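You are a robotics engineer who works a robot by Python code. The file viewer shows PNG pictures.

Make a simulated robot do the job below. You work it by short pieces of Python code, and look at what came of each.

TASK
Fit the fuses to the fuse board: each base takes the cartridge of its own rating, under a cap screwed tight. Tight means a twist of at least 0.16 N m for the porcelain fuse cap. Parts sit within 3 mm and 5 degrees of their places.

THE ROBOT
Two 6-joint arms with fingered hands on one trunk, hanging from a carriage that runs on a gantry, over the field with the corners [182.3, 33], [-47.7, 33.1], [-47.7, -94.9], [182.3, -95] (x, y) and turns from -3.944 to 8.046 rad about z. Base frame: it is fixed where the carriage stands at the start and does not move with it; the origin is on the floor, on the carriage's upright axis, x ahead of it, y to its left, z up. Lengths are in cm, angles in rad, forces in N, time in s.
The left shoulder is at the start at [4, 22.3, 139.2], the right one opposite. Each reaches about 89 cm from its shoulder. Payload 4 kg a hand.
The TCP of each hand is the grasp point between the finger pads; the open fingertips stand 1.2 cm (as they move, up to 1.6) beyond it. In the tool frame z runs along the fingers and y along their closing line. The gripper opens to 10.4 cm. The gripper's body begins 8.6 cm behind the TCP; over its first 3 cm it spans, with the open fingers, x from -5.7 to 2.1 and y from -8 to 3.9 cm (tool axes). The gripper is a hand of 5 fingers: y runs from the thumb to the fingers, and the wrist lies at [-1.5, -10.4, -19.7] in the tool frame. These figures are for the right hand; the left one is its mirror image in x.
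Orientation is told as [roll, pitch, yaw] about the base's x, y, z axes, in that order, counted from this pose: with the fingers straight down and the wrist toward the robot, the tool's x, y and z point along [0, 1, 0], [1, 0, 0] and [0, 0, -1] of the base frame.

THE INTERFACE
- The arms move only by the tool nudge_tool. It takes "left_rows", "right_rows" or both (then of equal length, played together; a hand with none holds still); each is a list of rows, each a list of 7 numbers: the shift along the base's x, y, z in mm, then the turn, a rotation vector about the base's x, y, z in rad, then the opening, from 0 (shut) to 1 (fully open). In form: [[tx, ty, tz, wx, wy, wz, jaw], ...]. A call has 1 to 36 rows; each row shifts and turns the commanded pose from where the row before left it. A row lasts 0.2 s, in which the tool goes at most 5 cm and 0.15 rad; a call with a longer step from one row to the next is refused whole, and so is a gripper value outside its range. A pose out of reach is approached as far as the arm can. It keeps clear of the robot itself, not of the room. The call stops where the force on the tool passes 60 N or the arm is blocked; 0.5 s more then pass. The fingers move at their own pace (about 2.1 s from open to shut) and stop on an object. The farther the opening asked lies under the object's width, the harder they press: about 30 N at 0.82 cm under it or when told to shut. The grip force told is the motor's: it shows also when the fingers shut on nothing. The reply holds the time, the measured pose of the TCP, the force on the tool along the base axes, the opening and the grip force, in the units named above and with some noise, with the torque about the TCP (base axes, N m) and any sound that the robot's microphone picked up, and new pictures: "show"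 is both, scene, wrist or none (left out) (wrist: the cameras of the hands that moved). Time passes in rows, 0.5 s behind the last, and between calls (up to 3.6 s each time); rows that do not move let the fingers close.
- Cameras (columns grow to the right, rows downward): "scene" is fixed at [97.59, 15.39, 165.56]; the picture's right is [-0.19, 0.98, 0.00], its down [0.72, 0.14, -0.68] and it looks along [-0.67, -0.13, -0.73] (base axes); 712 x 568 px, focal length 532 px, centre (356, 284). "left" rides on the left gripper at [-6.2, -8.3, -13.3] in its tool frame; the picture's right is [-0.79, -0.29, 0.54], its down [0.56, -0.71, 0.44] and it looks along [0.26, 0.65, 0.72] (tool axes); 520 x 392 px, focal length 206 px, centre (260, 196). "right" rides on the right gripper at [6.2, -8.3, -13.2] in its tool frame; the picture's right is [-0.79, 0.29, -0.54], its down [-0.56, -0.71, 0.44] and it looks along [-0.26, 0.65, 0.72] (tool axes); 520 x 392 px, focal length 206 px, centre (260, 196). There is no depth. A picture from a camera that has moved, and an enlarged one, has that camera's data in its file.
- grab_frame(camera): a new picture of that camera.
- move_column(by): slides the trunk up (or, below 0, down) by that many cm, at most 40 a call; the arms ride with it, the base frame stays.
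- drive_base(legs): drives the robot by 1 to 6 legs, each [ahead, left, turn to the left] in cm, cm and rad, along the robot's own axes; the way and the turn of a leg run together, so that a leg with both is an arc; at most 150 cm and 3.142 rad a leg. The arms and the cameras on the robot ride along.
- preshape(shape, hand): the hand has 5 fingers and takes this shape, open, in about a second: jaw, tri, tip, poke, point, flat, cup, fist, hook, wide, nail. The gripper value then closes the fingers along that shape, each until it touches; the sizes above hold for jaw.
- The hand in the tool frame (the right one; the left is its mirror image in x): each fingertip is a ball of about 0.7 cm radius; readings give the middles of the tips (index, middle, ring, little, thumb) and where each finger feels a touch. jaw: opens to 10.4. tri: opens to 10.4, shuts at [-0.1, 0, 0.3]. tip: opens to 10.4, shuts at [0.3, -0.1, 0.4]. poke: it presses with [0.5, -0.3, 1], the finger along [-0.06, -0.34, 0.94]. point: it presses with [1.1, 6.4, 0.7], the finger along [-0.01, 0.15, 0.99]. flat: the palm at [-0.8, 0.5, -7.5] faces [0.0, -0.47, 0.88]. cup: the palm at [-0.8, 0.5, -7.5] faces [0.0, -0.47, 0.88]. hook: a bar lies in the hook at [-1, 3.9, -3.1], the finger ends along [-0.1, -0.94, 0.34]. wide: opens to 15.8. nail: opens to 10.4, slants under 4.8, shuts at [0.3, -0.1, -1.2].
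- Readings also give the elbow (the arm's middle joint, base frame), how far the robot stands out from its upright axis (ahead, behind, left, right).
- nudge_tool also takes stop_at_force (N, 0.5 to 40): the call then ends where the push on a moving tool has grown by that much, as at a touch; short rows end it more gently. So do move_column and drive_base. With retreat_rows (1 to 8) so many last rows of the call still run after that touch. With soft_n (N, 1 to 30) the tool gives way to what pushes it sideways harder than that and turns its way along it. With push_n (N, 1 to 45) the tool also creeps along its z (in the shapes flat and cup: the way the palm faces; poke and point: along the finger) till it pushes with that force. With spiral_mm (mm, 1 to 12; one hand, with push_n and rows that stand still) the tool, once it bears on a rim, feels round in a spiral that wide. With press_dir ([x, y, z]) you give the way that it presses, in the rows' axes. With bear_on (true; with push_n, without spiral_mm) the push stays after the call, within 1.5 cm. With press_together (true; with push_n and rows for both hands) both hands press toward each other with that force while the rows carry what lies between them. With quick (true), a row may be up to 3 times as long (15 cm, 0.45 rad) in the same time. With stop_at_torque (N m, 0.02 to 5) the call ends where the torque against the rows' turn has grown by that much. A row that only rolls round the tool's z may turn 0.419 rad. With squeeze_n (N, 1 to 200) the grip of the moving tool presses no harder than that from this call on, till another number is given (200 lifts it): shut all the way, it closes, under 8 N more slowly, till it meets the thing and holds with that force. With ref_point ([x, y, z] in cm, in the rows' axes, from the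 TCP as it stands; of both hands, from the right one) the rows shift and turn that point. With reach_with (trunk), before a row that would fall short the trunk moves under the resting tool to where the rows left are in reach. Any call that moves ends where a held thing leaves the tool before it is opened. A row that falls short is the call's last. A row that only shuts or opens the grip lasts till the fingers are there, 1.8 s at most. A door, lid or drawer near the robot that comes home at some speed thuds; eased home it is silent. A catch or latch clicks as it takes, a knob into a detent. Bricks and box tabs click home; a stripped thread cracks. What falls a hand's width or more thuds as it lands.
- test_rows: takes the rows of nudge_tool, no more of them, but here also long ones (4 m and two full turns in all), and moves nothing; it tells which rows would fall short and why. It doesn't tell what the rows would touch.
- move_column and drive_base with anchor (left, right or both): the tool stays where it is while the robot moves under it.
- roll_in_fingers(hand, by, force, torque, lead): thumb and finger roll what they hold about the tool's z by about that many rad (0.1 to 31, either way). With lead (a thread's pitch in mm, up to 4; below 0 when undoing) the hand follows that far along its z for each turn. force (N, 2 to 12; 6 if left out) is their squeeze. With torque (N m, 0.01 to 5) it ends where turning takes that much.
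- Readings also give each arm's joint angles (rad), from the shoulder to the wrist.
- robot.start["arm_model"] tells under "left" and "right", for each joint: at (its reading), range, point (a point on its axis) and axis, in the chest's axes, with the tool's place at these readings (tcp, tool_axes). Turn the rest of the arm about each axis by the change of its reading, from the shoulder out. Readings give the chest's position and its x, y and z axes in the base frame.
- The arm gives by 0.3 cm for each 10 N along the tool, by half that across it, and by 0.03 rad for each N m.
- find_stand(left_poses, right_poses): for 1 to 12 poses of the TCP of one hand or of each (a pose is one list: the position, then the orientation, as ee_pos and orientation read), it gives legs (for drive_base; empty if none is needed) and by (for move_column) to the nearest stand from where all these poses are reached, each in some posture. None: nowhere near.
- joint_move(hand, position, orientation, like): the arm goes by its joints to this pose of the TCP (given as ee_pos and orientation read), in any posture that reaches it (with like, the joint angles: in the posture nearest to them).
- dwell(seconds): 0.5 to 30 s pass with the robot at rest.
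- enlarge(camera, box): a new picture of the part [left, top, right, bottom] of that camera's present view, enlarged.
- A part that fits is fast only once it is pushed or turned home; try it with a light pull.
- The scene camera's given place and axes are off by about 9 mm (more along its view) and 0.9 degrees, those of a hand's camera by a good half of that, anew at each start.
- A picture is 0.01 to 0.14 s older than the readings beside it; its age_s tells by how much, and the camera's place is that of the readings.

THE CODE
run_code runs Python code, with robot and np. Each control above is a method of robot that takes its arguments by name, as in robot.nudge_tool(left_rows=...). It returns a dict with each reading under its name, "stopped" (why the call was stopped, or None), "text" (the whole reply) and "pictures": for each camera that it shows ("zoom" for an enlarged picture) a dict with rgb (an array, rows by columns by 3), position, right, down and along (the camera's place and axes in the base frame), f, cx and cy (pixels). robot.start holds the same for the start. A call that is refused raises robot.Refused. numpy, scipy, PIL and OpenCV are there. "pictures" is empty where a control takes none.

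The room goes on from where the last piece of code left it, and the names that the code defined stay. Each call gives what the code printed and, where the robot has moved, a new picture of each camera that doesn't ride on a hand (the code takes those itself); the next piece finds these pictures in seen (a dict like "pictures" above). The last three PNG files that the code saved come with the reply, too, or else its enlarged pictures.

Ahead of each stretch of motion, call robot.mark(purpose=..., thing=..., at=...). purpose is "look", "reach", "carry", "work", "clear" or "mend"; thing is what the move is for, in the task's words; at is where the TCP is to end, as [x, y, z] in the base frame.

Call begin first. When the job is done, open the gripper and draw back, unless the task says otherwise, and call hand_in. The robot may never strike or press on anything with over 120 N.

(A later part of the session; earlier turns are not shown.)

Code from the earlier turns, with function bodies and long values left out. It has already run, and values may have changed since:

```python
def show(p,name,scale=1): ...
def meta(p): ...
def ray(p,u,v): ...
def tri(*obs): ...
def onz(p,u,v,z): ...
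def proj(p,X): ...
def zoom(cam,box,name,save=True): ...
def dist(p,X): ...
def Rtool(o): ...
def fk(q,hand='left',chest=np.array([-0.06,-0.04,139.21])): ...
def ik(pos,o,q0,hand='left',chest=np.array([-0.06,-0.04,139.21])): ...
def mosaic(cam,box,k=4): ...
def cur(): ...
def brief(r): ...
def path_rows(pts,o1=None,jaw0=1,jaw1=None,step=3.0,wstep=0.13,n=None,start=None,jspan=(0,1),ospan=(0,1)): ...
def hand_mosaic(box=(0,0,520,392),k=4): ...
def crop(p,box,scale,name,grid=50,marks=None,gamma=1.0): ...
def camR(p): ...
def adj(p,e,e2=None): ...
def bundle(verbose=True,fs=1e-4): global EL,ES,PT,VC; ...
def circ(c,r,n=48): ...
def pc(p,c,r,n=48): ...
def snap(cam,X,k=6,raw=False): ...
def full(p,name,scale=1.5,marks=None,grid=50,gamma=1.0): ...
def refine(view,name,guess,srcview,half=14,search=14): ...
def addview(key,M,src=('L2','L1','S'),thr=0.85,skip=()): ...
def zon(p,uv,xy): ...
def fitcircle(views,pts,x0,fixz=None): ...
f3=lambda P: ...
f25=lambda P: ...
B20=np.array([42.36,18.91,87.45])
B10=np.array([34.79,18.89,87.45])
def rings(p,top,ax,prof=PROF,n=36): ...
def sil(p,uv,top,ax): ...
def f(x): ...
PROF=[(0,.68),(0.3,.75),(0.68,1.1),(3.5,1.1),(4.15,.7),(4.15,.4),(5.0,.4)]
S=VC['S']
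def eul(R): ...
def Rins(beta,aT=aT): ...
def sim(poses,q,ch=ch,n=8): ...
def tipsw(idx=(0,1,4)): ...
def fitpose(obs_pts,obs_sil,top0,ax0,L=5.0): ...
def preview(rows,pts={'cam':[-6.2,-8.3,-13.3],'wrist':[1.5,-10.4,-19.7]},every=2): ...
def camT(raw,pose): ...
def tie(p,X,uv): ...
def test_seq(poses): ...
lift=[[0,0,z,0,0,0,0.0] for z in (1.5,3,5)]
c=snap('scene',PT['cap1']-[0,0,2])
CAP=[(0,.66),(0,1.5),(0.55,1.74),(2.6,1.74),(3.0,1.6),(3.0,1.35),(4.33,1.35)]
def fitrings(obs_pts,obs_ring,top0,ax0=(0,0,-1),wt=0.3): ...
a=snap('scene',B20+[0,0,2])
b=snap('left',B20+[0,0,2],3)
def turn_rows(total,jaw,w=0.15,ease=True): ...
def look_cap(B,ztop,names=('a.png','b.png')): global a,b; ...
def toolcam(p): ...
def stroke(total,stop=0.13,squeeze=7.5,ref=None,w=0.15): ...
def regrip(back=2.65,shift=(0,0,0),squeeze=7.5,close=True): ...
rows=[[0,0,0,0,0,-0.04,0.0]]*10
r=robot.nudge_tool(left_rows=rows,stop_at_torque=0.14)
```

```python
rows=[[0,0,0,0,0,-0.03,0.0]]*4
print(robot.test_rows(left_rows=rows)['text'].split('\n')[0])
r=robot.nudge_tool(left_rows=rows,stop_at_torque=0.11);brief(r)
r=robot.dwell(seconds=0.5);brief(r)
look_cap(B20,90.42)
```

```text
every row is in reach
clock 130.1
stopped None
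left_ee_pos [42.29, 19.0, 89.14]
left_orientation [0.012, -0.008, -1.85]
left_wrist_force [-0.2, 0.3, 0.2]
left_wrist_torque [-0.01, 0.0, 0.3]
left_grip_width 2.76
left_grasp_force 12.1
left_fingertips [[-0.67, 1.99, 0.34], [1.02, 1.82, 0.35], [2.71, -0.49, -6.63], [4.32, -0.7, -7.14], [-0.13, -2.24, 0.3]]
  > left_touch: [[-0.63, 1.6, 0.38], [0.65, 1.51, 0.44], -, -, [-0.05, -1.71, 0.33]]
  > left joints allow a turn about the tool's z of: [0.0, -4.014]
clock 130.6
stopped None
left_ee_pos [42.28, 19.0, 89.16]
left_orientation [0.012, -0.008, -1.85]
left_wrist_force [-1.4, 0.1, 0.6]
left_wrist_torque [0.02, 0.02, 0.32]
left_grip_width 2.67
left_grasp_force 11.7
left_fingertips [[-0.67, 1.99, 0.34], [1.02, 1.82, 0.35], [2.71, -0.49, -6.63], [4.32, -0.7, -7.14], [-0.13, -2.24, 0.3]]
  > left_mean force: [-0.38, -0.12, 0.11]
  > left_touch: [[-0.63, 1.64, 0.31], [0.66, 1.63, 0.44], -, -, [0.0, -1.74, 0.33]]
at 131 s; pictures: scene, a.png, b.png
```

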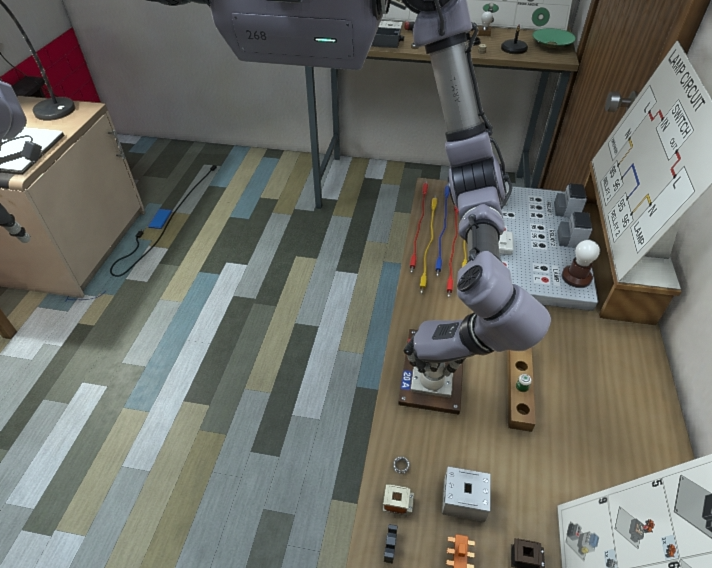

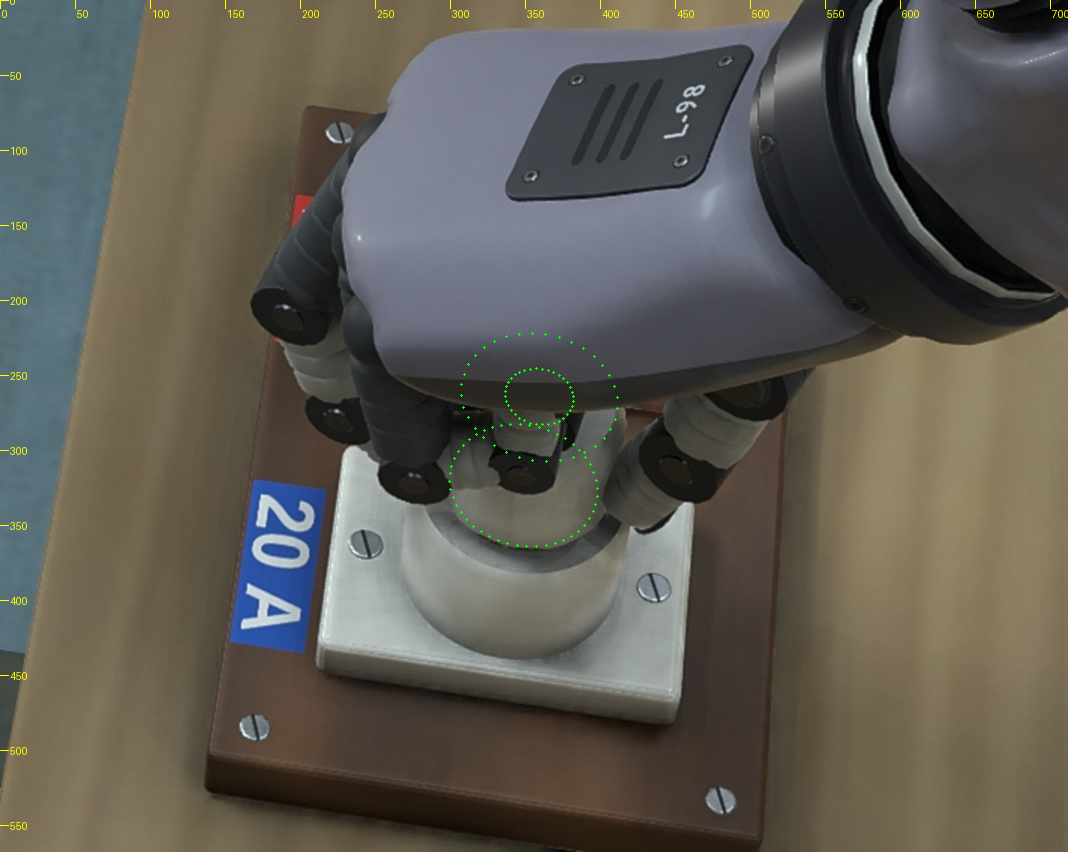

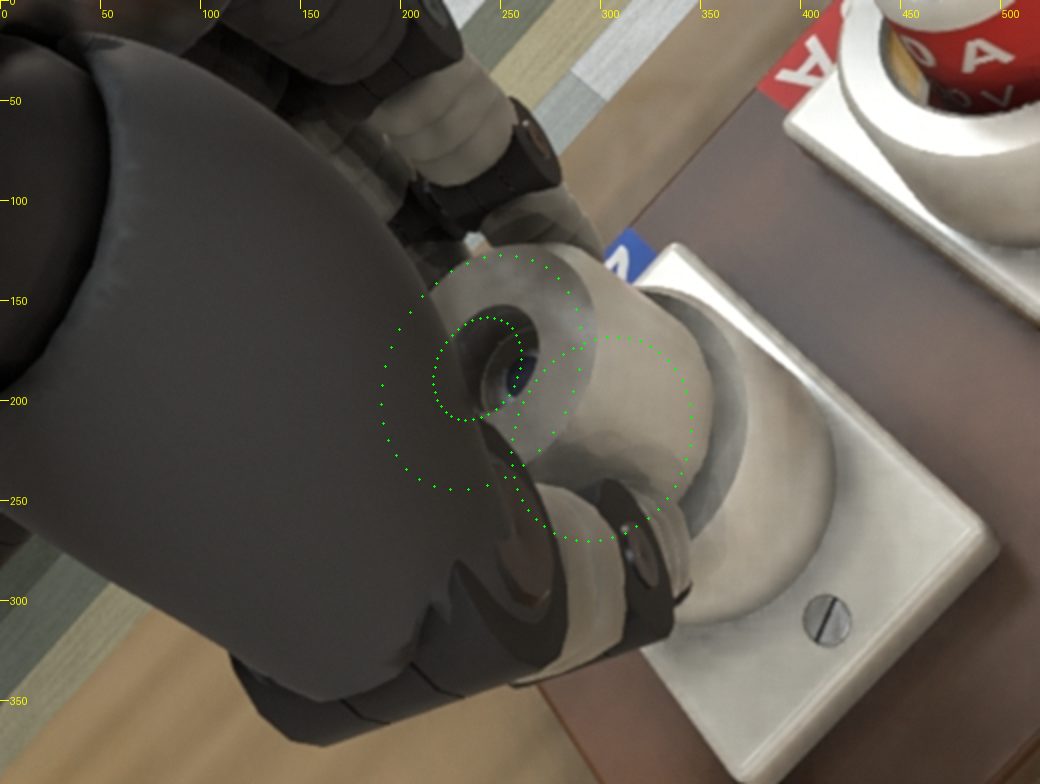

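```python
print('lamp board corner',onz(S,468,612,82),onz(S,950,675,82),onz(S,473,581,85))
C2=PT['cap2'].copy();print(C2,onz(S,532,618.5,86.33))
p,o=cur();yaw2=1.25;Rn=Rtool([0,0,yaw2])
cC=np.array([0.2,0.0,0.37])
TC=C2-[0,0,1.45]-Rn@cC;print(TC)
rows=path_rows([p+[0,0,7],p+[-8,3,8],TC+[1,0,11],TC+[0,0,7],TC+[0,0,2.6]],o1=[0,0,yaw2],jaw0=0.5,step=2.5,wstep=0.145,ospan=(0.0,0.95))
print(len(rows),sum(x[5] for x in rows),max(np.linalg.norm(x[3:6]) for x in rows))
rows=[[0,0,0,0,0,0,0.5]]+rows
print(robot.test_rows(left_rows=rows)['text'].split('\n')[0])
preview(rows,{'thumb':[0,-3.4,1.0],'index':[-.8,3.3,1.1]},3)
```

```text
lamp board corner [17.28 25.73 82.  ] [17.18 50.68 82.  ] [17.87 25.55 85.  ]
[21.29 28.42 86.33] [21.29 28.43 86.33]
[21.48 28.36 85.25]
30 3.099872449773792 0.1393047616323362
every row is in reach
0 [42.28 19.   89.16] [ 0.25  0.36  0.    1.54  1.03 -1.91 -1.68] {'thumb': [43.2, 22.3, 88.1], 'index': [40.6, 16.0, 88.1]}
3 [42.23 19.02 90.04] [ 0.22  0.39  0.    1.6   1.07 -1.86 -1.56] {'thumb': [42.9, 22.4, 89.0], 'index': [40.8, 15.9, 89.0]}
6 [41.29 19.39 92.45] [ 0.08  0.51  0.    1.8   1.17 -1.66 -1.24] {'thumb': [41.0, 22.8, 91.4], 'index': [40.8, 16.0, 91.4]}
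9 [38.4  20.63 94.59] [-0.19  0.73  0.    2.06  1.17 -1.26 -0.76] {'thumb': [36.7, 23.6, 93.6], 'index': [39.3, 17.4, 93.5]}
12 [34.96 22.17 95.46] [-0.51  0.91  0.    2.24  0.86 -0.87 -0.16] {'thumb': [32.2, 24.2, 94.4], 'index': [37.2, 19.6, 94.4]}
15 [31.45 23.79 95.58] [-0.75  0.92  0.    2.32  0.32 -0.77  0.53] {'thumb': [28.1, 24.5, 94.5], 'index': [34.5, 22.3, 94.5]}
18 [27.97 25.43 95.09] [-0.83  0.73  0.    2.35 -0.03 -0.94  0.9 ] {'thumb': [24.6, 24.8, 94.1], 'index': [31.4, 25.3, 94.0]}
21 [24.66 26.98 93.84] [-0.81  0.47  0.    2.34 -0.25 -1.13  1.1 ] {'thumb': [21.9, 25.0, 92.8], 'index': [27.8, 28.2, 92.8]}
24 [22.11 28.13 91.27] [-0.73  0.27  0.    2.25 -0.42 -1.29  1.31] {'thumb': [20.4, 25.2, 90.3], 'index': [24.5, 30.6, 90.2]}
27 [21.5  28.35 88.73] [-0.66  0.18  0.    2.14 -0.5  -1.36  1.45] {'thumb': [20.4, 25.1, 87.7], 'index': [23.3, 31.2, 87.6]}
30 [21.48 28.36 87.85] [-0.66  0.18  0.    2.11 -0.51 -1.34  1.46] {'thumb': [20.4, 25.1, 86.9], 'index': [23.3, 31.2, 86.8]}
at 131 s; pictures: scene
```

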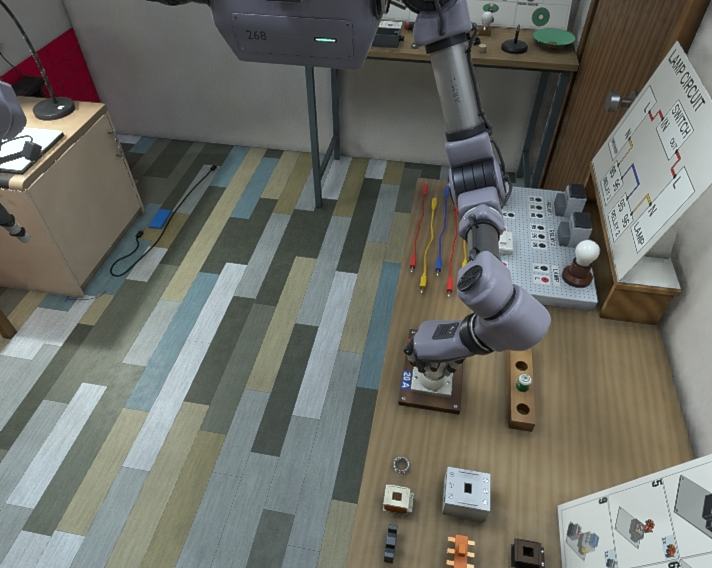

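```python
yaw2=0.9;Rn=Rtool([0,0,yaw2]);TC=C2-[0,0,1.45]-Rn@np.array([0.14,0.03,0.37]);print(TC)
robot.mark(purpose='clear',thing='fuse cap',at=[42.3,19,92])
r=robot.nudge_tool(left_rows=[[0,0,0,0,0,0,0.5]]);brief(r)
p,o=cur()
robot.mark(purpose='reach',thing='second fuse cap',at=TC.tolist())
rows=path_rows([p+[0,0,7],p+[-8,3,8],TC+[0,0,13],TC+[0,0,9],TC],o1=[0,0,yaw2],jaw0=0.5,step=2.5,wstep=0.15,ospan=(0.0,0.87))
print(len(rows),sum(x[5] for x in rows),max(np.linalg.norm(x[3:6]) for x in rows))
t=robot.test_rows(left_rows=rows)['text'].split('\n')[0];assert t.startswith('every'),t
preview(rows,{'thumb':[0,-3.4,1.0],'index':[-.8,3.3,1.1]},3)
r=robot.nudge_tool(left_rows=rows);brief(r)
a=snap('scene',C2-[0,0,1]);b=snap('left',C2-[0,0,1],3)
full(a,'a.png',marks=rings(a,C2,[0,0,-1],CAP[:3])+[proj(a,X) for X in tipsw()]);full(b,'b.png',2,marks=rings(b,C2,[0,0,-1],CAP[:2]+CAP[-1:])+[proj(b,X) for X in tipsw()])
p,o=cur();print(Rtool(o).T@(C2-p),camT(b['raw'],b['pose'])[0])
c=snap('scene',np.r_[(B20[:2]+B10[:2])/2,88]);full(c,'c.png',marks=rings(c,np.r_[B20[:2],90.42],[0,0,-1],CAP[:2])+rings(c,np.r_[B10[:2],89.68],[0,0,-1],PROF[:1]))
```

```text
[21.38 28.31 85.25]
clock 132.1
stopped None
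left_ee_pos [42.28, 19.0, 89.16]
left_orientation [0.012, -0.011, -1.858]
left_wrist_force [0.9, -0.3, 0.2]
left_wrist_torque [-0.04, 0.01, 0.01]
left_grip_width 5.15
left_grasp_force 0.1
left_fingertips [[-0.77, 3.33, 0.39], [1.01, 3.25, 0.41], [2.55, -0.69, -5.64], [4.23, -0.99, -6.16], [0.09, -3.41, 0.29]]
  > left_mean force: [-0.23, -0.01, 0.26]
  > left joints allow a turn about the tool's z of: [0.0, -4.014]
28 2.7578520648540246 0.14512137207482273
Traceback (most recent call last):
  File "code62", line 9, in <module>
    t=robot.test_rows(left_rows=rows)['text'].split('\n')[0];assert t.startswith('every'),t
                                                                    ~~~~~~~~~~~~^^^^^^^^^
AssertionError: left hand would fall short: row 14, 15, 16 (row 14: the arm can't take that pose from this posture; short by 1.4 cm and 0.122 rad; another posture of the arm reaches the last pose; with reach_with the robot looks for a place from which the rows are in reach)
at 132 s; pictures: scene
```

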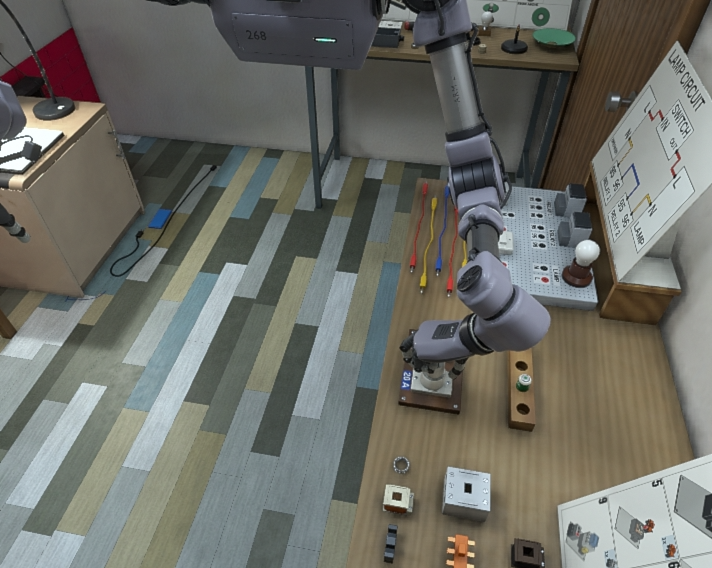

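```python
rows=path_rows([p+[0,0,6.5],p+[-4,2,5],TC+[2,0,9],TC+[0,0,8],TC],o1=[0,0,yaw2],jaw0=0.5,step=2.5,wstep=0.148,ospan=(0.0,0.8))
print(len(rows),sum(x[5] for x in rows),max(np.linalg.norm(x[3:6]) for x in rows))
t=robot.test_rows(left_rows=rows)['text'].split('\n')[0];print(t)
preview(rows,{'thumb':[0,-3.4,1.0],'index':[-.8,3.3,1.1]},2)
assert t.startswith('every')
```

```text
31 2.7578520648540246 0.14254575618344126
every row is in reach
0 [42.28 19.   89.25] [ 0.25  0.36  0.    1.54  1.03 -1.91 -1.67] {'thumb': [43.2, 22.3, 88.2], 'index': [40.6, 16.0, 88.2]}
2 [42.25 19.02 90.  ] [ 0.22  0.39  0.    1.59  1.07 -1.86 -1.57] {'thumb': [42.9, 22.3, 89.0], 'index': [40.8, 15.9, 88.9]}
4 [41.94 19.17 91.45] [ 0.15  0.46  0.    1.71  1.14 -1.76 -1.38] {'thumb': [42.0, 22.6, 90.4], 'index': [41.1, 15.9, 90.4]}
6 [40.56 19.85 93.02] [ 0.01  0.58  0.    1.87  1.2  -1.55 -1.11] {'thumb': [39.8, 23.2, 92.0], 'index': [40.5, 16.4, 92.0]}
8 [38.37 20.91 93.75] [-0.18  0.72  0.    2.03  1.17 -1.26 -0.8 ] {'thumb': [36.7, 23.9, 92.7], 'index': [39.3, 17.6, 92.7]}
10 [36.08 22.01 93.99] [-0.4   0.83  0.    2.16  1.01 -0.98 -0.43] {'thumb': [33.7, 24.4, 93.0], 'index': [37.9, 19.1, 92.9]}
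12 [33.77 23.09 94.01] [-0.58  0.87  0.    2.24  0.69 -0.81  0.01] {'thumb': [30.8, 24.7, 93.0], 'index': [36.3, 20.8, 92.9]}
14 [31.46 24.16 93.87] [-0.71  0.82  0.    2.27  0.35 -0.79  0.42] {'thumb': [28.1, 24.9, 92.8], 'index': [34.5, 22.7, 92.8]}
16 [29.15 25.21 93.59] [-0.77  0.71  0.    2.3   0.08 -0.87  0.72] {'thumb': [25.8, 24.9, 92.6], 'index': [32.5, 24.7, 92.5]}
18 [26.86 26.22 93.1 ] [-0.79  0.57  0.    2.3  -0.12 -0.99  0.92] {'thumb': [23.7, 25.0, 92.1], 'index': [30.2, 26.6, 92.0]}
20 [24.64 27.15 92.28] [-0.78  0.42  0.    2.29 -0.27 -1.11  1.09] {'thumb': [21.9, 25.1, 91.3], 'index': [27.8, 28.5, 91.2]}
22 [22.72 27.9  90.81] [-0.76  0.31  0.    2.24 -0.38 -1.2   1.24] {'thumb': [20.6, 25.2, 89.8], 'index': [25.4, 30.0, 89.7]}
24 [21.67 28.25 88.6 ] [-0.78  0.3   0.    2.17 -0.41 -1.12  1.28] {'thumb': [19.6, 25.6, 87.6], 'index': [24.4, 30.3, 87.5]}
26 [21.42 28.31 86.75] [-0.77  0.28  0.    2.11 -0.43 -1.06  1.29] {'thumb': [19.3, 25.6, 85.7], 'index': [24.1, 30.4, 85.6]}
28 [21.39 28.31 85.63] [-0.76  0.27  0.    2.07 -0.45 -1.03  1.3 ] {'thumb': [19.3, 25.6, 84.6], 'index': [24.1, 30.4, 84.5]}
30 [21.38 28.31 85.25] [-0.76  0.26  0.    2.05 -0.45 -1.02  1.3 ] {'thumb': [19.3, 25.6, 84.3], 'index': [24.1, 30.4, 84.2]}
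at 132 s; pictures: scene
```

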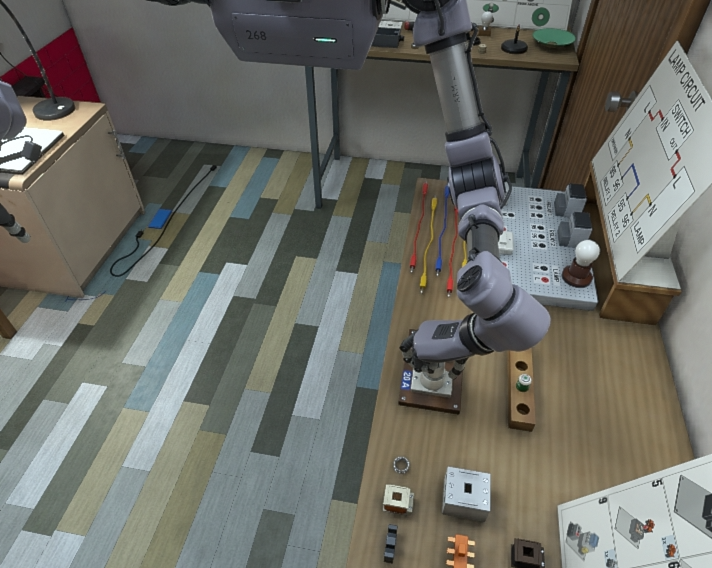

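```python
r=robot.nudge_tool(left_rows=rows);brief(r)
a=snap('scene',C2-[0,0,1]);b=snap('left',C2-[0,0,1],3)
full(a,'a.png',marks=rings(a,C2,[0,0,-1],CAP[:3])+[proj(a,X) for X in tipsw()]);full(b,'b.png',2,marks=rings(b,C2,[0,0,-1],CAP[:2]+CAP[-1:])+[proj(b,X) for X in tipsw()])
p,o=cur();print(Rtool(o).T@(C2-p),camT(b['raw'],b['pose'])[0])
c=snap('scene',np.r_[(B20[:2]+B10[:2])/2,88]);full(c,'c.png',marks=rings(c,np.r_[B20[:2],90.42],[0,0,-1],CAP[:2])+rings(c,np.r_[B10[:2],89.68],[0,0,-1],PROF[:1]))
```

```text
clock 138.7
stopped None
left_ee_pos [21.14, 28.21, 85.17]
left_orientation [0.0, 0.002, 0.894]
left_wrist_force [-0.4, 0.3, 0.4]
left_wrist_torque [0.01, -0.02, -0.03]
left_grip_width 5.16
left_grasp_force 0.1
left_fingertips [[-0.77, 3.33, 0.39], [1.01, 3.25, 0.41], [2.55, -0.69, -5.64], [4.23, -0.99, -6.16], [0.09, -3.41, 0.29]]
  > left joints allow a turn about the tool's z of: [3.491, -1.396]
[ 0.01  0.26 -1.16] [ -6.24  -8.03 -13.34]
at 139 s; pictures: scene, a.png, b.png, c.png
```

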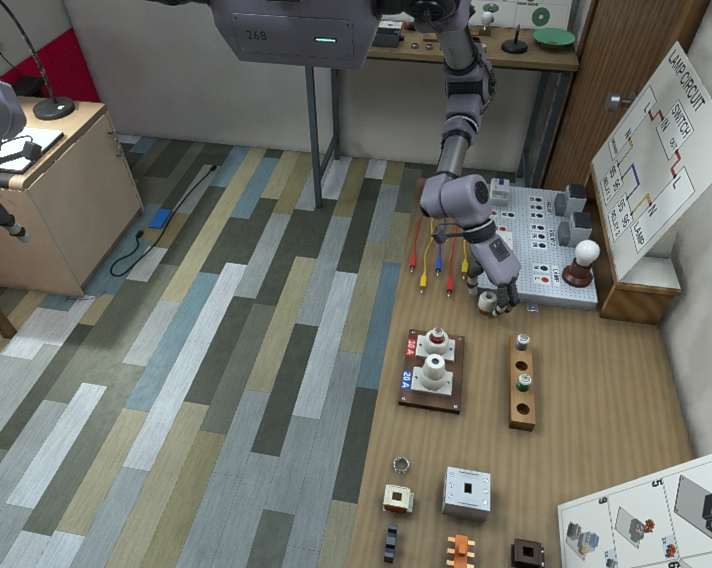

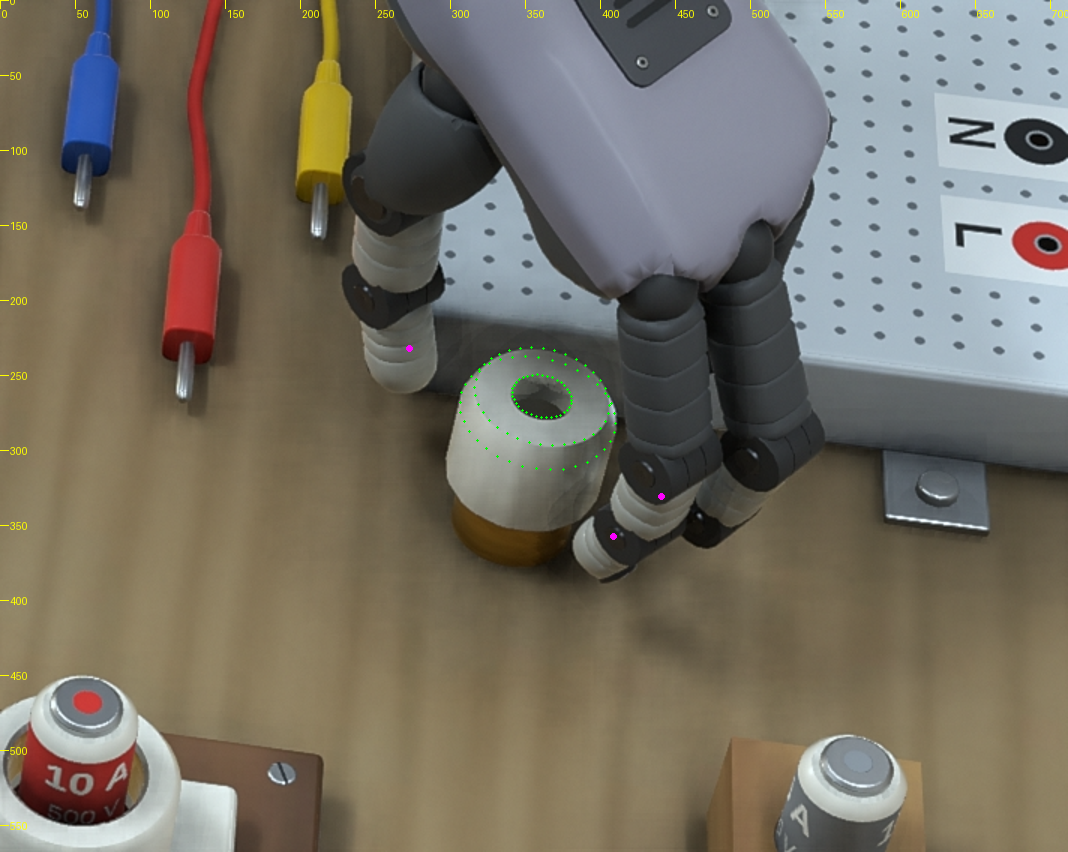

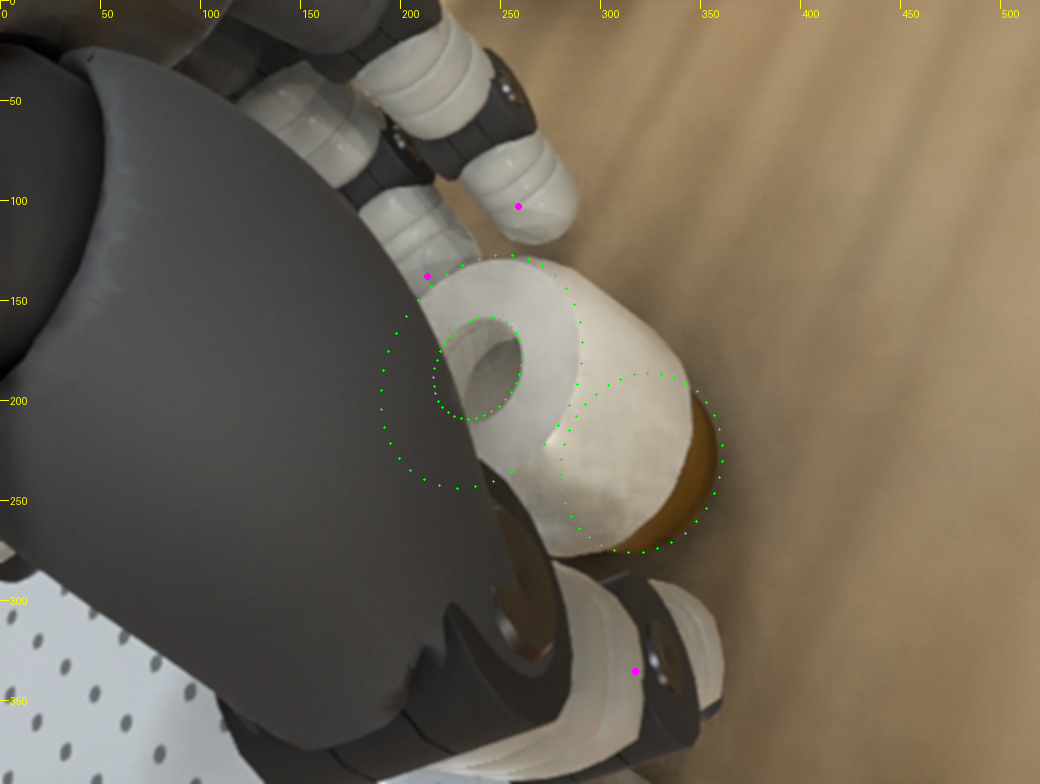

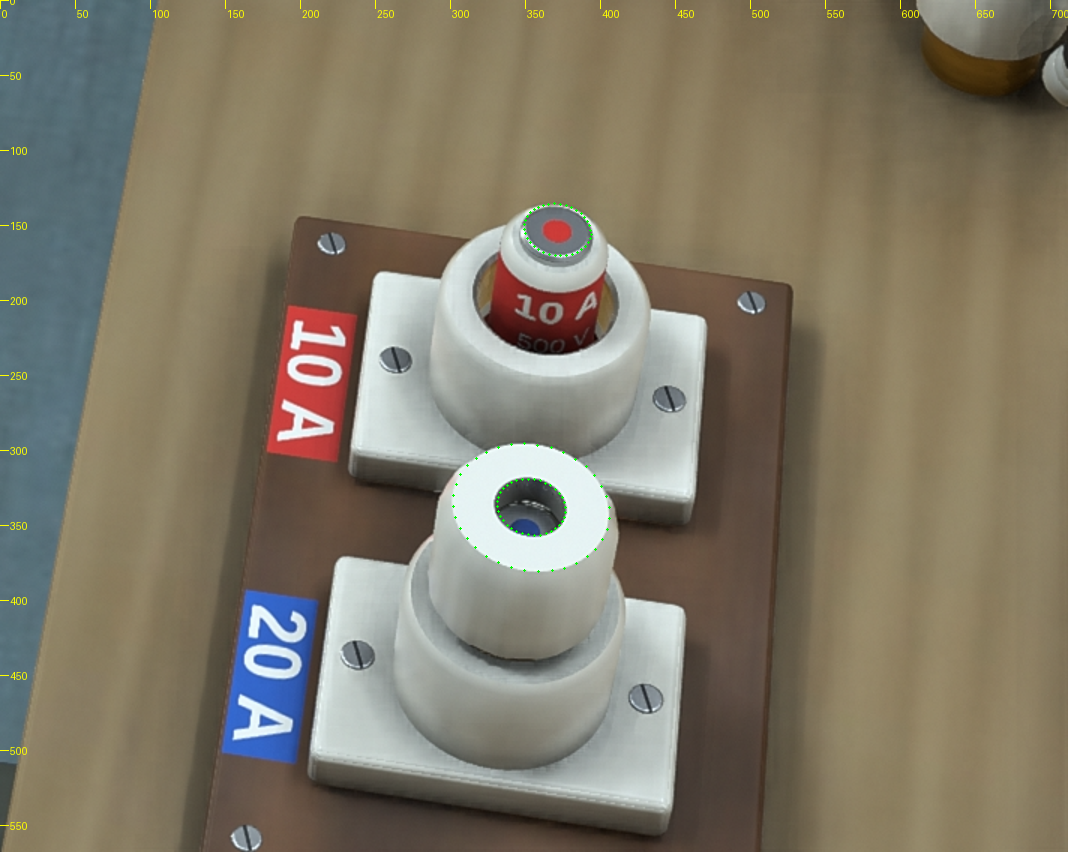

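```python
r=robot.nudge_tool(left_rows=[[0,0,0,0,0,0,0.0]]*3,squeeze_n=7.5);brief(r)
touch=[l for l in r['text'].split('\n') if l.startswith('left_touch')][0]
assert touch.count('[')==4 and r['left_grasp_force']>3
p,o=cur();Rn=Rtool(o)
capT=np.array([0.2,-0.05,-1.1])
end=np.r_[B10[:2],89.7+0.6+4.33]-Rn@capT;print(end)
robot.mark(purpose='carry',thing='second fuse cap',at=(end-[0,0,3.2]).tolist())
p1=p+[0,0,.95]
rows=lift+path_rows([p1+[0,0,6],p1+[2,-1.5,9.5],end+[-1.5,1,1.5],end],jaw0=0,step=2.0,start=(p1,o))
t=robot.test_rows(left_rows=rows)['text'].split('\n')[0];print(len(rows),t);assert t.startswith('every')
preview(rows,{'bottom':capT+[0,0,4.33]},2)
r=robot.nudge_tool(left_rows=rows);brief(r)
p,o=cur();Rn=Rtool(o);top=p+Rn@capT
a=snap('scene',B10+[0,0,3.5]);b=snap('left',B10+[0,0,3.5],3)
full(a,'a.png',marks=rings(a,top,[0,0,-1],CAP[:2]+CAP[-1:])+[pc(a,B10,1.45)]);full(b,'b.png',2,marks=rings(b,top,[0,0,-1],CAP[:2]+CAP[-1:])+[pc(b,B10,1.45),proj(b,[34.8,16.0,84.66])])
```

```text
clock 140.6
stopped None
left_ee_pos [21.15, 28.22, 85.18]
left_orientation [0.0, 0.002, 0.894]
left_wrist_force [-0.7, 0.5, 0.7]
left_wrist_torque [-0.03, 0.02, 0.01]
left_grip_width 2.95
left_grasp_force 5.3
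left_fingertips [[-0.73, 2.02, 0.39], [1.01, 2.11, 0.36], [2.58, -0.7, -6.12], [4.26, -0.91, -6.56], [0.02, -2.27, 0.33]]
  > left_mean force: [0.11, 0.18, 0.23]
  > left_touch: [[-0.37, 1.45, 0.37], [0.79, 1.58, 0.4], -, -, [0.07, -1.65, 0.27]]
  > left joints allow a turn about the tool's z of: [3.491, -1.396]
[34.98 18.8  93.53]
18 every row is in reach
0 [21.15 28.22 85.33] [-0.77  0.27  0.    2.06 -0.45 -1.01  1.3 ] {'bottom': [21.0, 28.3, 82.1]}
2 [21.15 28.22 86.13] [-0.77  0.28  0.    2.09 -0.44 -1.04  1.3 ] {'bottom': [21.0, 28.3, 82.9]}
4 [21.18 28.2  87.25] [-0.79  0.29  0.    2.13 -0.43 -1.07  1.29] {'bottom': [21.0, 28.3, 84.0]}
6 [21.84 27.73 90.39] [-0.78  0.3   0.    2.24 -0.4  -1.17  1.25] {'bottom': [21.6, 27.8, 87.2]}
8 [23.98 26.25 92.97] [-0.69  0.22  0.    2.3  -0.4  -1.29  1.12] {'bottom': [23.8, 26.3, 89.7]}
10 [26.86 24.27 94.17] [-0.55  0.08  0.    2.3  -0.45 -1.37  0.96] {'bottom': [26.7, 24.4, 90.9]}
12 [29.92 22.2  94.54] [-0.43 -0.05  0.    2.25 -0.53 -1.39  0.84] {'bottom': [29.7, 22.3, 91.3]}
14 [32.99 20.13 94.29] [-0.32 -0.15  0.    2.17 -0.6  -1.38  0.79] {'bottom': [32.8, 20.2, 91.1]}
16 [34.78 18.93 93.68] [-0.27 -0.19  0.    2.11 -0.64 -1.36  0.78] {'bottom': [34.6, 19.0, 90.5]}
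17 [34.98 18.8  93.53] [-0.27 -0.2   0.    2.1  -0.65 -1.36  0.78] {'bottom': [34.8, 18.9, 90.3]}
clock 144.5
stopped None
left_ee_pos [34.93, 18.93, 93.74]
left_orientation [0.0, 0.002, 0.894]
left_wrist_force [-0.3, -0.3, 0.2]
left_wrist_torque [-0.02, -0.03, 0.02]
left_grip_width 2.81
left_grasp_force 7.8
left_fingertips [[-0.73, 2.02, 0.39], [1.01, 2.11, 0.36], [2.7, -0.51, -6.46], [4.3, -0.74, -7.14], [0.02, -2.27, 0.33]]
  > left_touch: [[-0.42, 1.54, 0.41], [0.81, 1.71, 0.4], -, -, [-0.02, -1.75, 0.28]]
  > left joints allow a turn about the tool's z of: [2.793, 0.0]
at 144 s; pictures: scene, a.png, b.png
```

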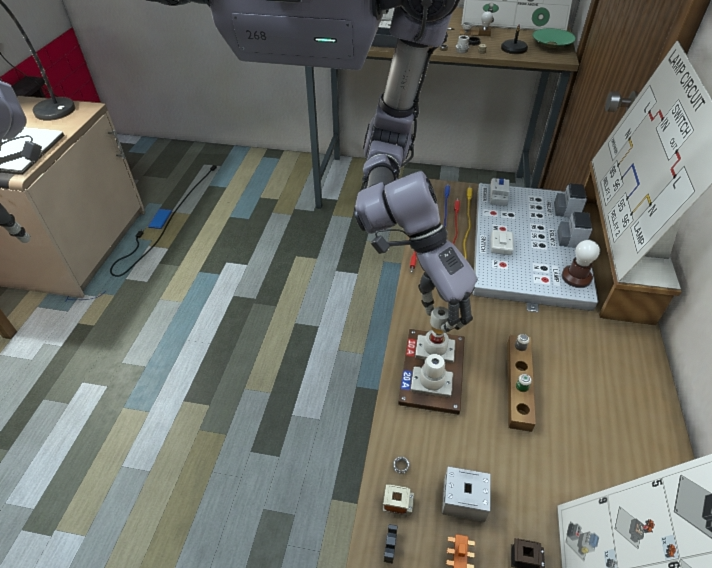

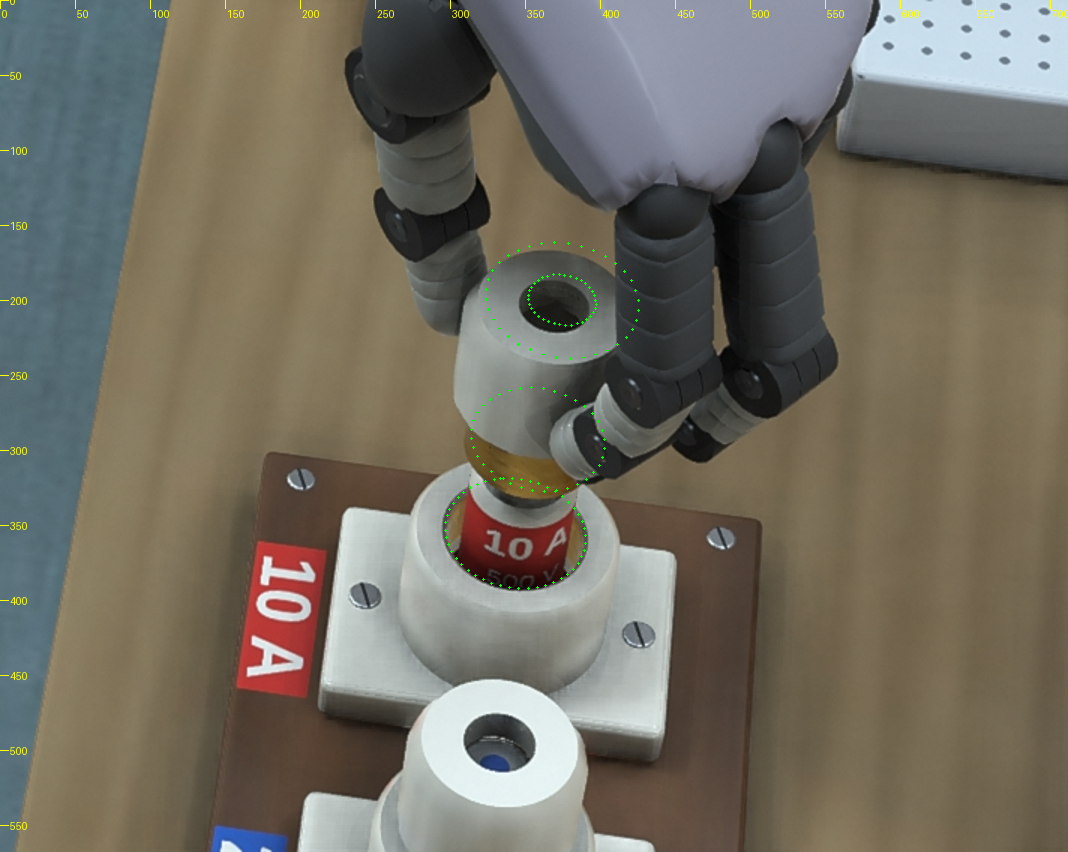

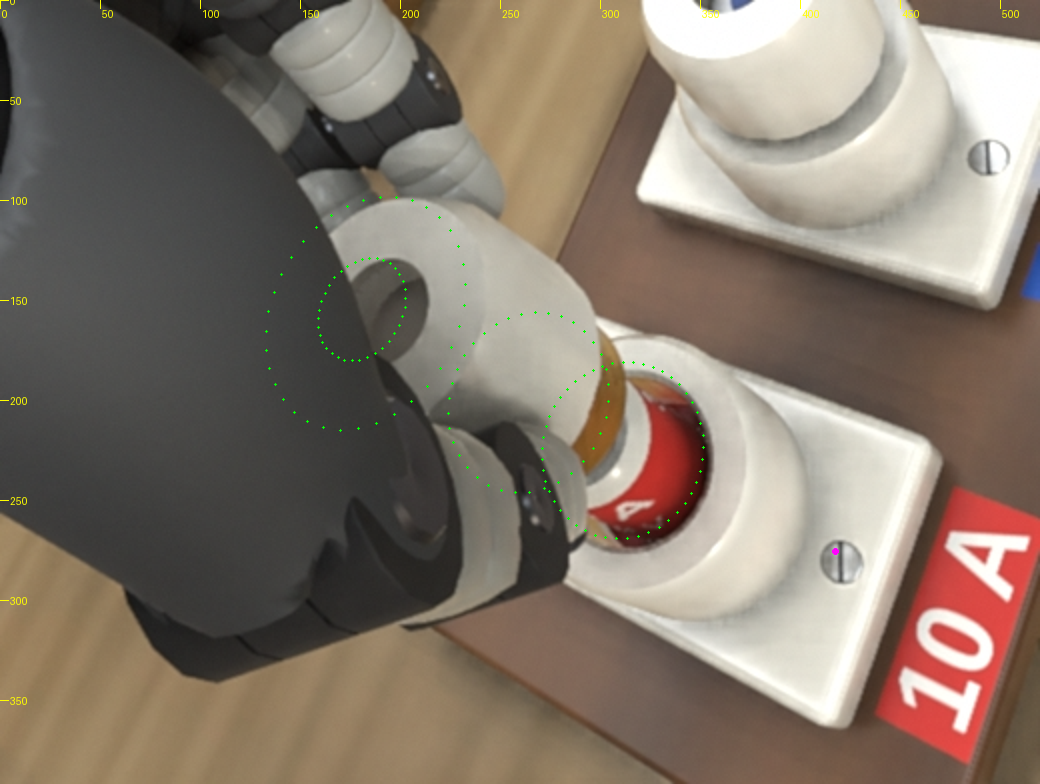

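```python
s10m=onz(S,258,811.5,84.66);print(s10m)
bt=tie(b,s10m,(421,281));print(bt['position']-b['position'])
top2,ax2,res=fitrings([(a,0,(369.5,204)),(bt,0,(191.5,155))],[(a,4.33,1.35,(354,332.5)),(a,4.33,1.35,(309.5,295)),(a,4.33,1.35,(322,320)),(a,4.33,1.35,(386,323)),(bt,4.33,1.35,(313,197)),(bt,4.33,1.35,(294,238)),(bt,4.33,1.35,(307,219)),(bt,4.33,1.35,(309,176))],top)
print(top,top2,ax2,top2+4.33*ax2,res)
print('in tool',onz(toolcam(b),191.5,155,-1.1))
full(a,'a.png',marks=rings(a,top2,ax2,CAP[:2]+CAP[-1:])+[pc(a,B10,1.45)]);full(bt,'b.png',2,marks=rings(bt,top2,ax2,CAP[:2]+CAP[-1:])+[pc(bt,B10,1.45)])
```

```text
[34.82 16.   84.66]
[0.12 0.13 0.05]
[34.74 19.02 94.84] [34.96 18.86 94.87] [ 0.    0.01 -1.  ] [34.98 18.9  90.54] [-0.01  0.   -0.01 -0.01  0.02  0.01  0.03 -0.04 -0.03  0.02 -0.05 -0.01
  0.    0.  ]
in tool [ 0.1  -0.09 -1.1 ]
at 144 s; pictures: a.png, b.png
```

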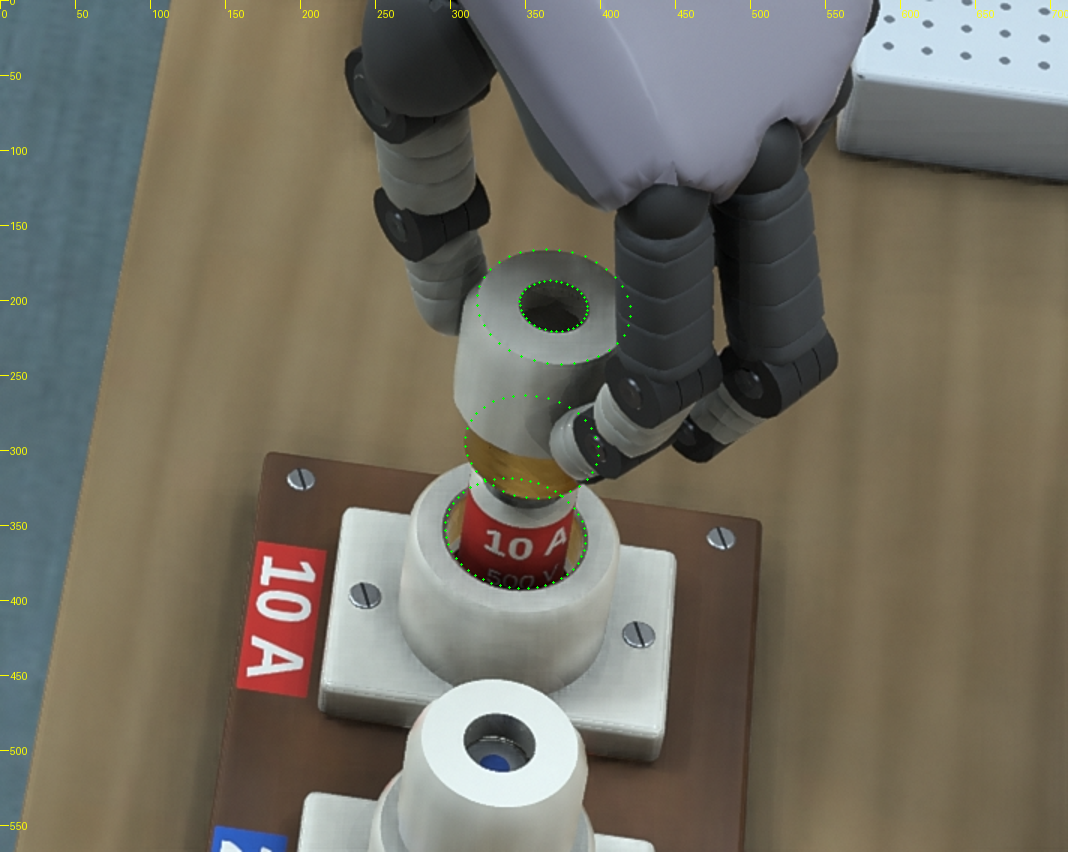

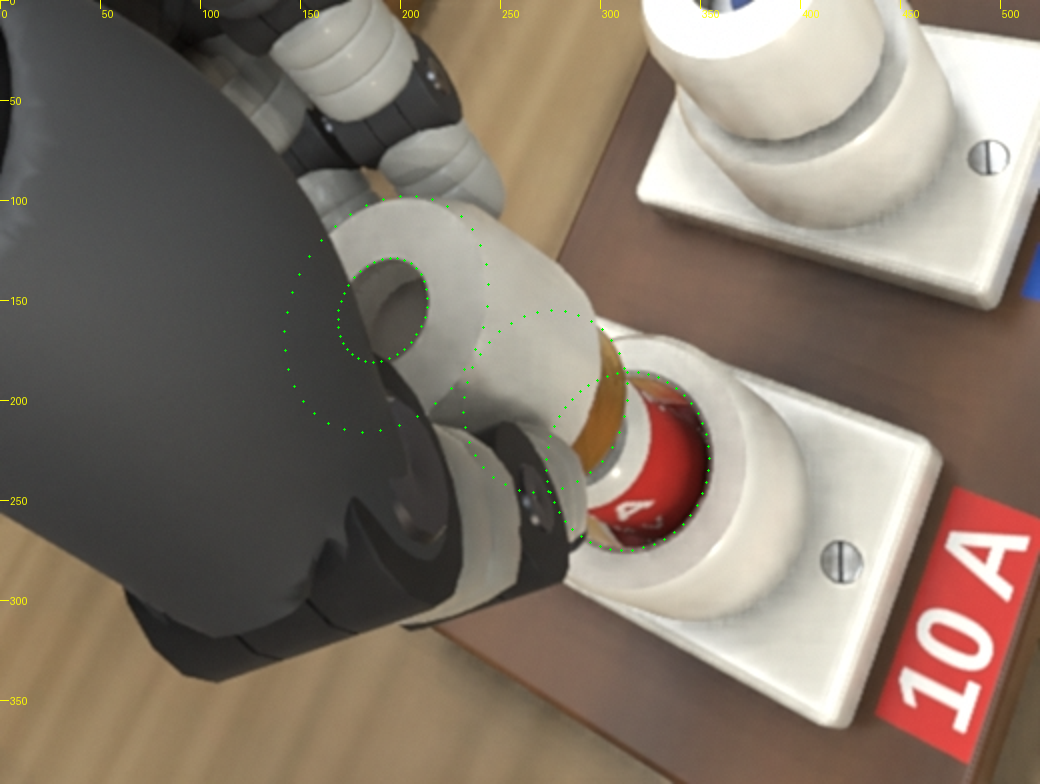

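```python
rows=[[-0.85,0,-2,0,0,0,0],[-0.85,0,-4,0,0,0,0]]+[[0,0,-z,0,0,0,0] for z in (5,5,5,4,3,3,2,2,2,2)]
t=robot.test_rows(left_rows=rows)['text'].split('\n')[0];print(t);assert t.startswith('every')
r=robot.nudge_tool(left_rows=rows,stop_at_force=3);brief(r)
look_cap(B10,91.48)
print(robot.test_rows(left_rows=turn_rows(-2.9,0.0))['text'].split('\n')[0])
```

```text
every row is in reach
clock 147.1
stopped stopped in row 11 (left hand): the force on the tool changed by as much as was asked; the commanded pose now lies on the row's line, as far along as the tool got
left_ee_pos [34.86, 18.91, 90.38]
left_orientation [0.0, 0.002, 0.894]
left_wrist_force [-2.6, 0.0, 0.1]
left_wrist_torque [-0.01, 0.02, 0.0]
left_grip_width 2.68
left_grasp_force 7.8
left_fingertips [[-0.67, 1.87, 0.39], [1.0, 1.97, 0.39], [2.7, -0.51, -6.46], [4.3, -0.74, -7.14], [0.09, -2.3, 0.32]]
  > left_touch: [[-0.38, 1.49, 0.37], [0.83, 1.59, 0.39], -, -, [-0.02, -1.84, 0.27]]
  > left joints allow a turn about the tool's z of: [2.793, 0.0]
  > stopped in row 11 (left hand): the force on the tool changed by as much as was asked; the commanded pose now lies on the row's line, as far along as the tool got
every row is in reach
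at 147 s; pictures: scene, a.png, b.png
```

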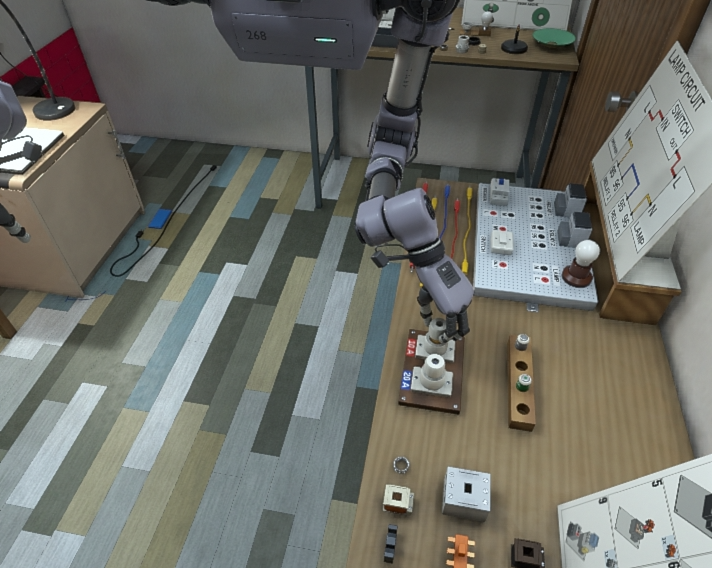

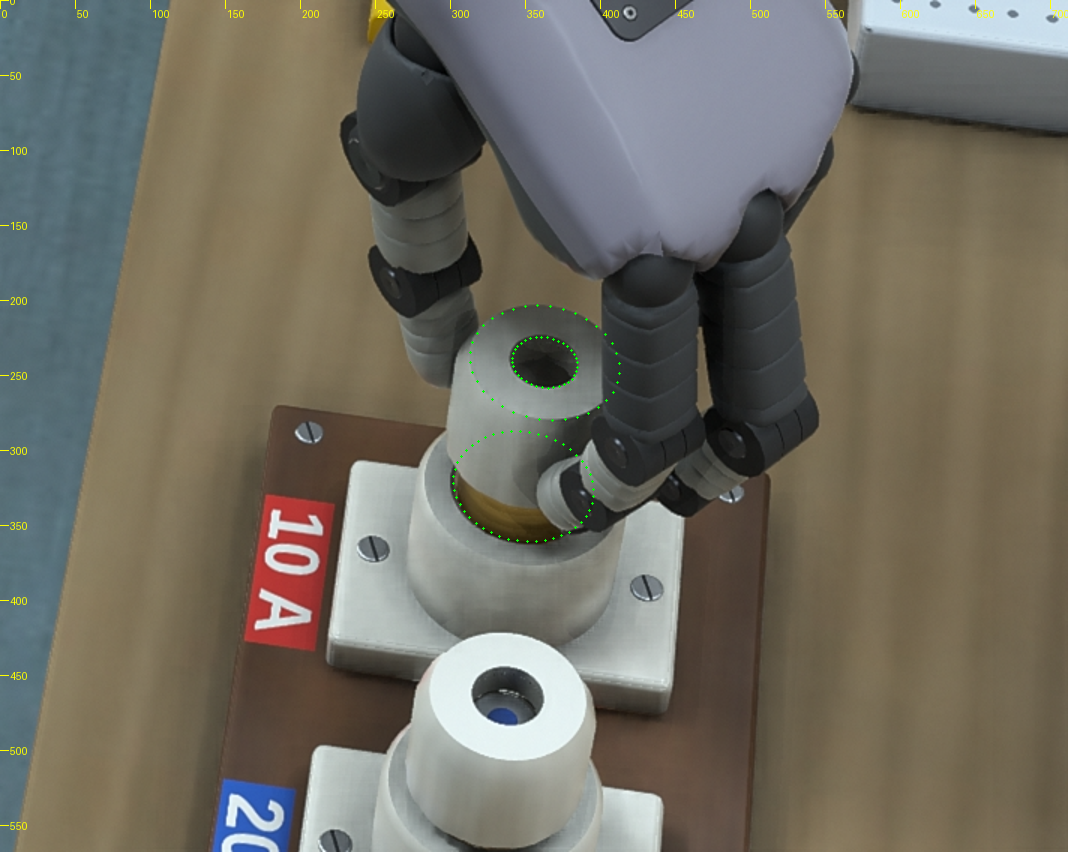

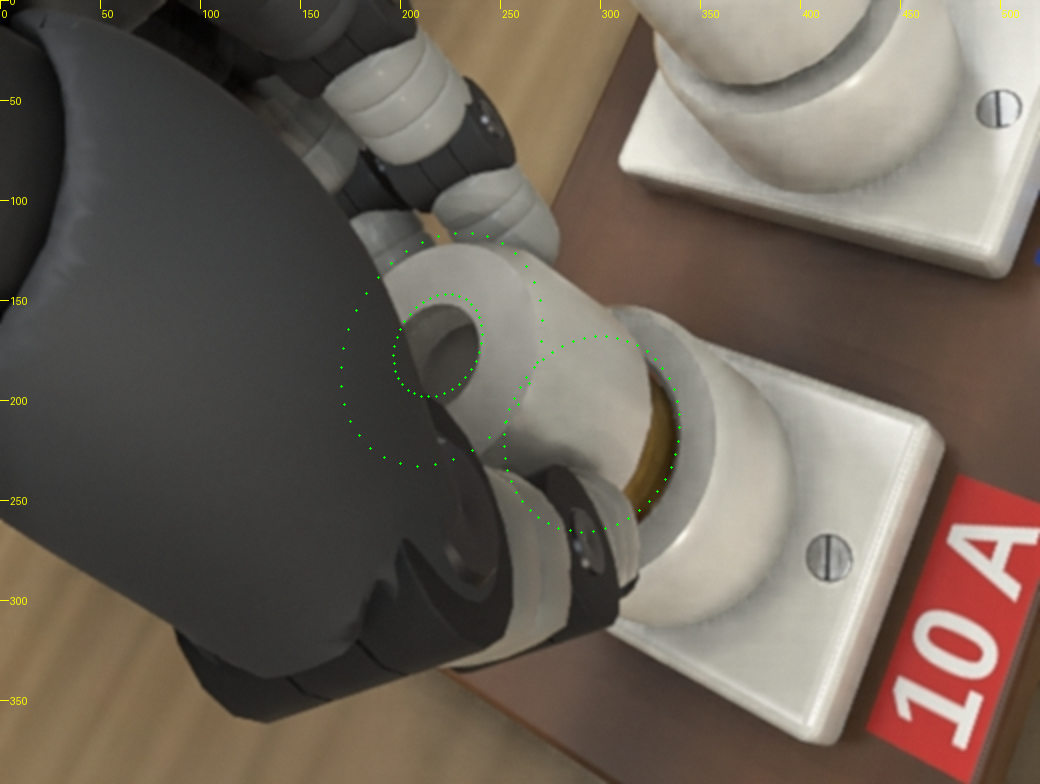

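```python
robot.mark(purpose='work',thing='second fuse cap',at=[34.6,19.1,89.2])
rows=turn_rows(-2.75,0.0);rows[0][0]=-0.7
r=robot.nudge_tool(left_rows=rows,ref_point=[-0.19,0.19,0],push_n=3,stop_at_torque=0.14);brief(r)
look_cap(B10,91.32)
```

```text
clock 151.5
stopped None
left_ee_pos [34.39, 19.21, 90.21]
left_orientation [0.001, 0.005, -1.852]
left_wrist_force [-1.8, 0.3, 0.9]
left_wrist_torque [-0.08, 0.03, 0.05]
left_grip_width 2.97
left_grasp_force 7.5
left_fingertips [[-0.76, 1.98, 0.3], [1.01, 2.08, 0.43], [2.7, -0.51, -6.46], [4.3, -0.74, -7.14], [0.06, -2.17, 0.18]]
  > left_touch: [[-0.52, 1.6, 0.38], [0.77, 1.8, 0.37], -, -, [-0.11, -1.68, 0.21]]
  > left joints allow a turn about the tool's z of: [0.175, -2.793]
at 152 s; pictures: scene, a.png, b.png
```

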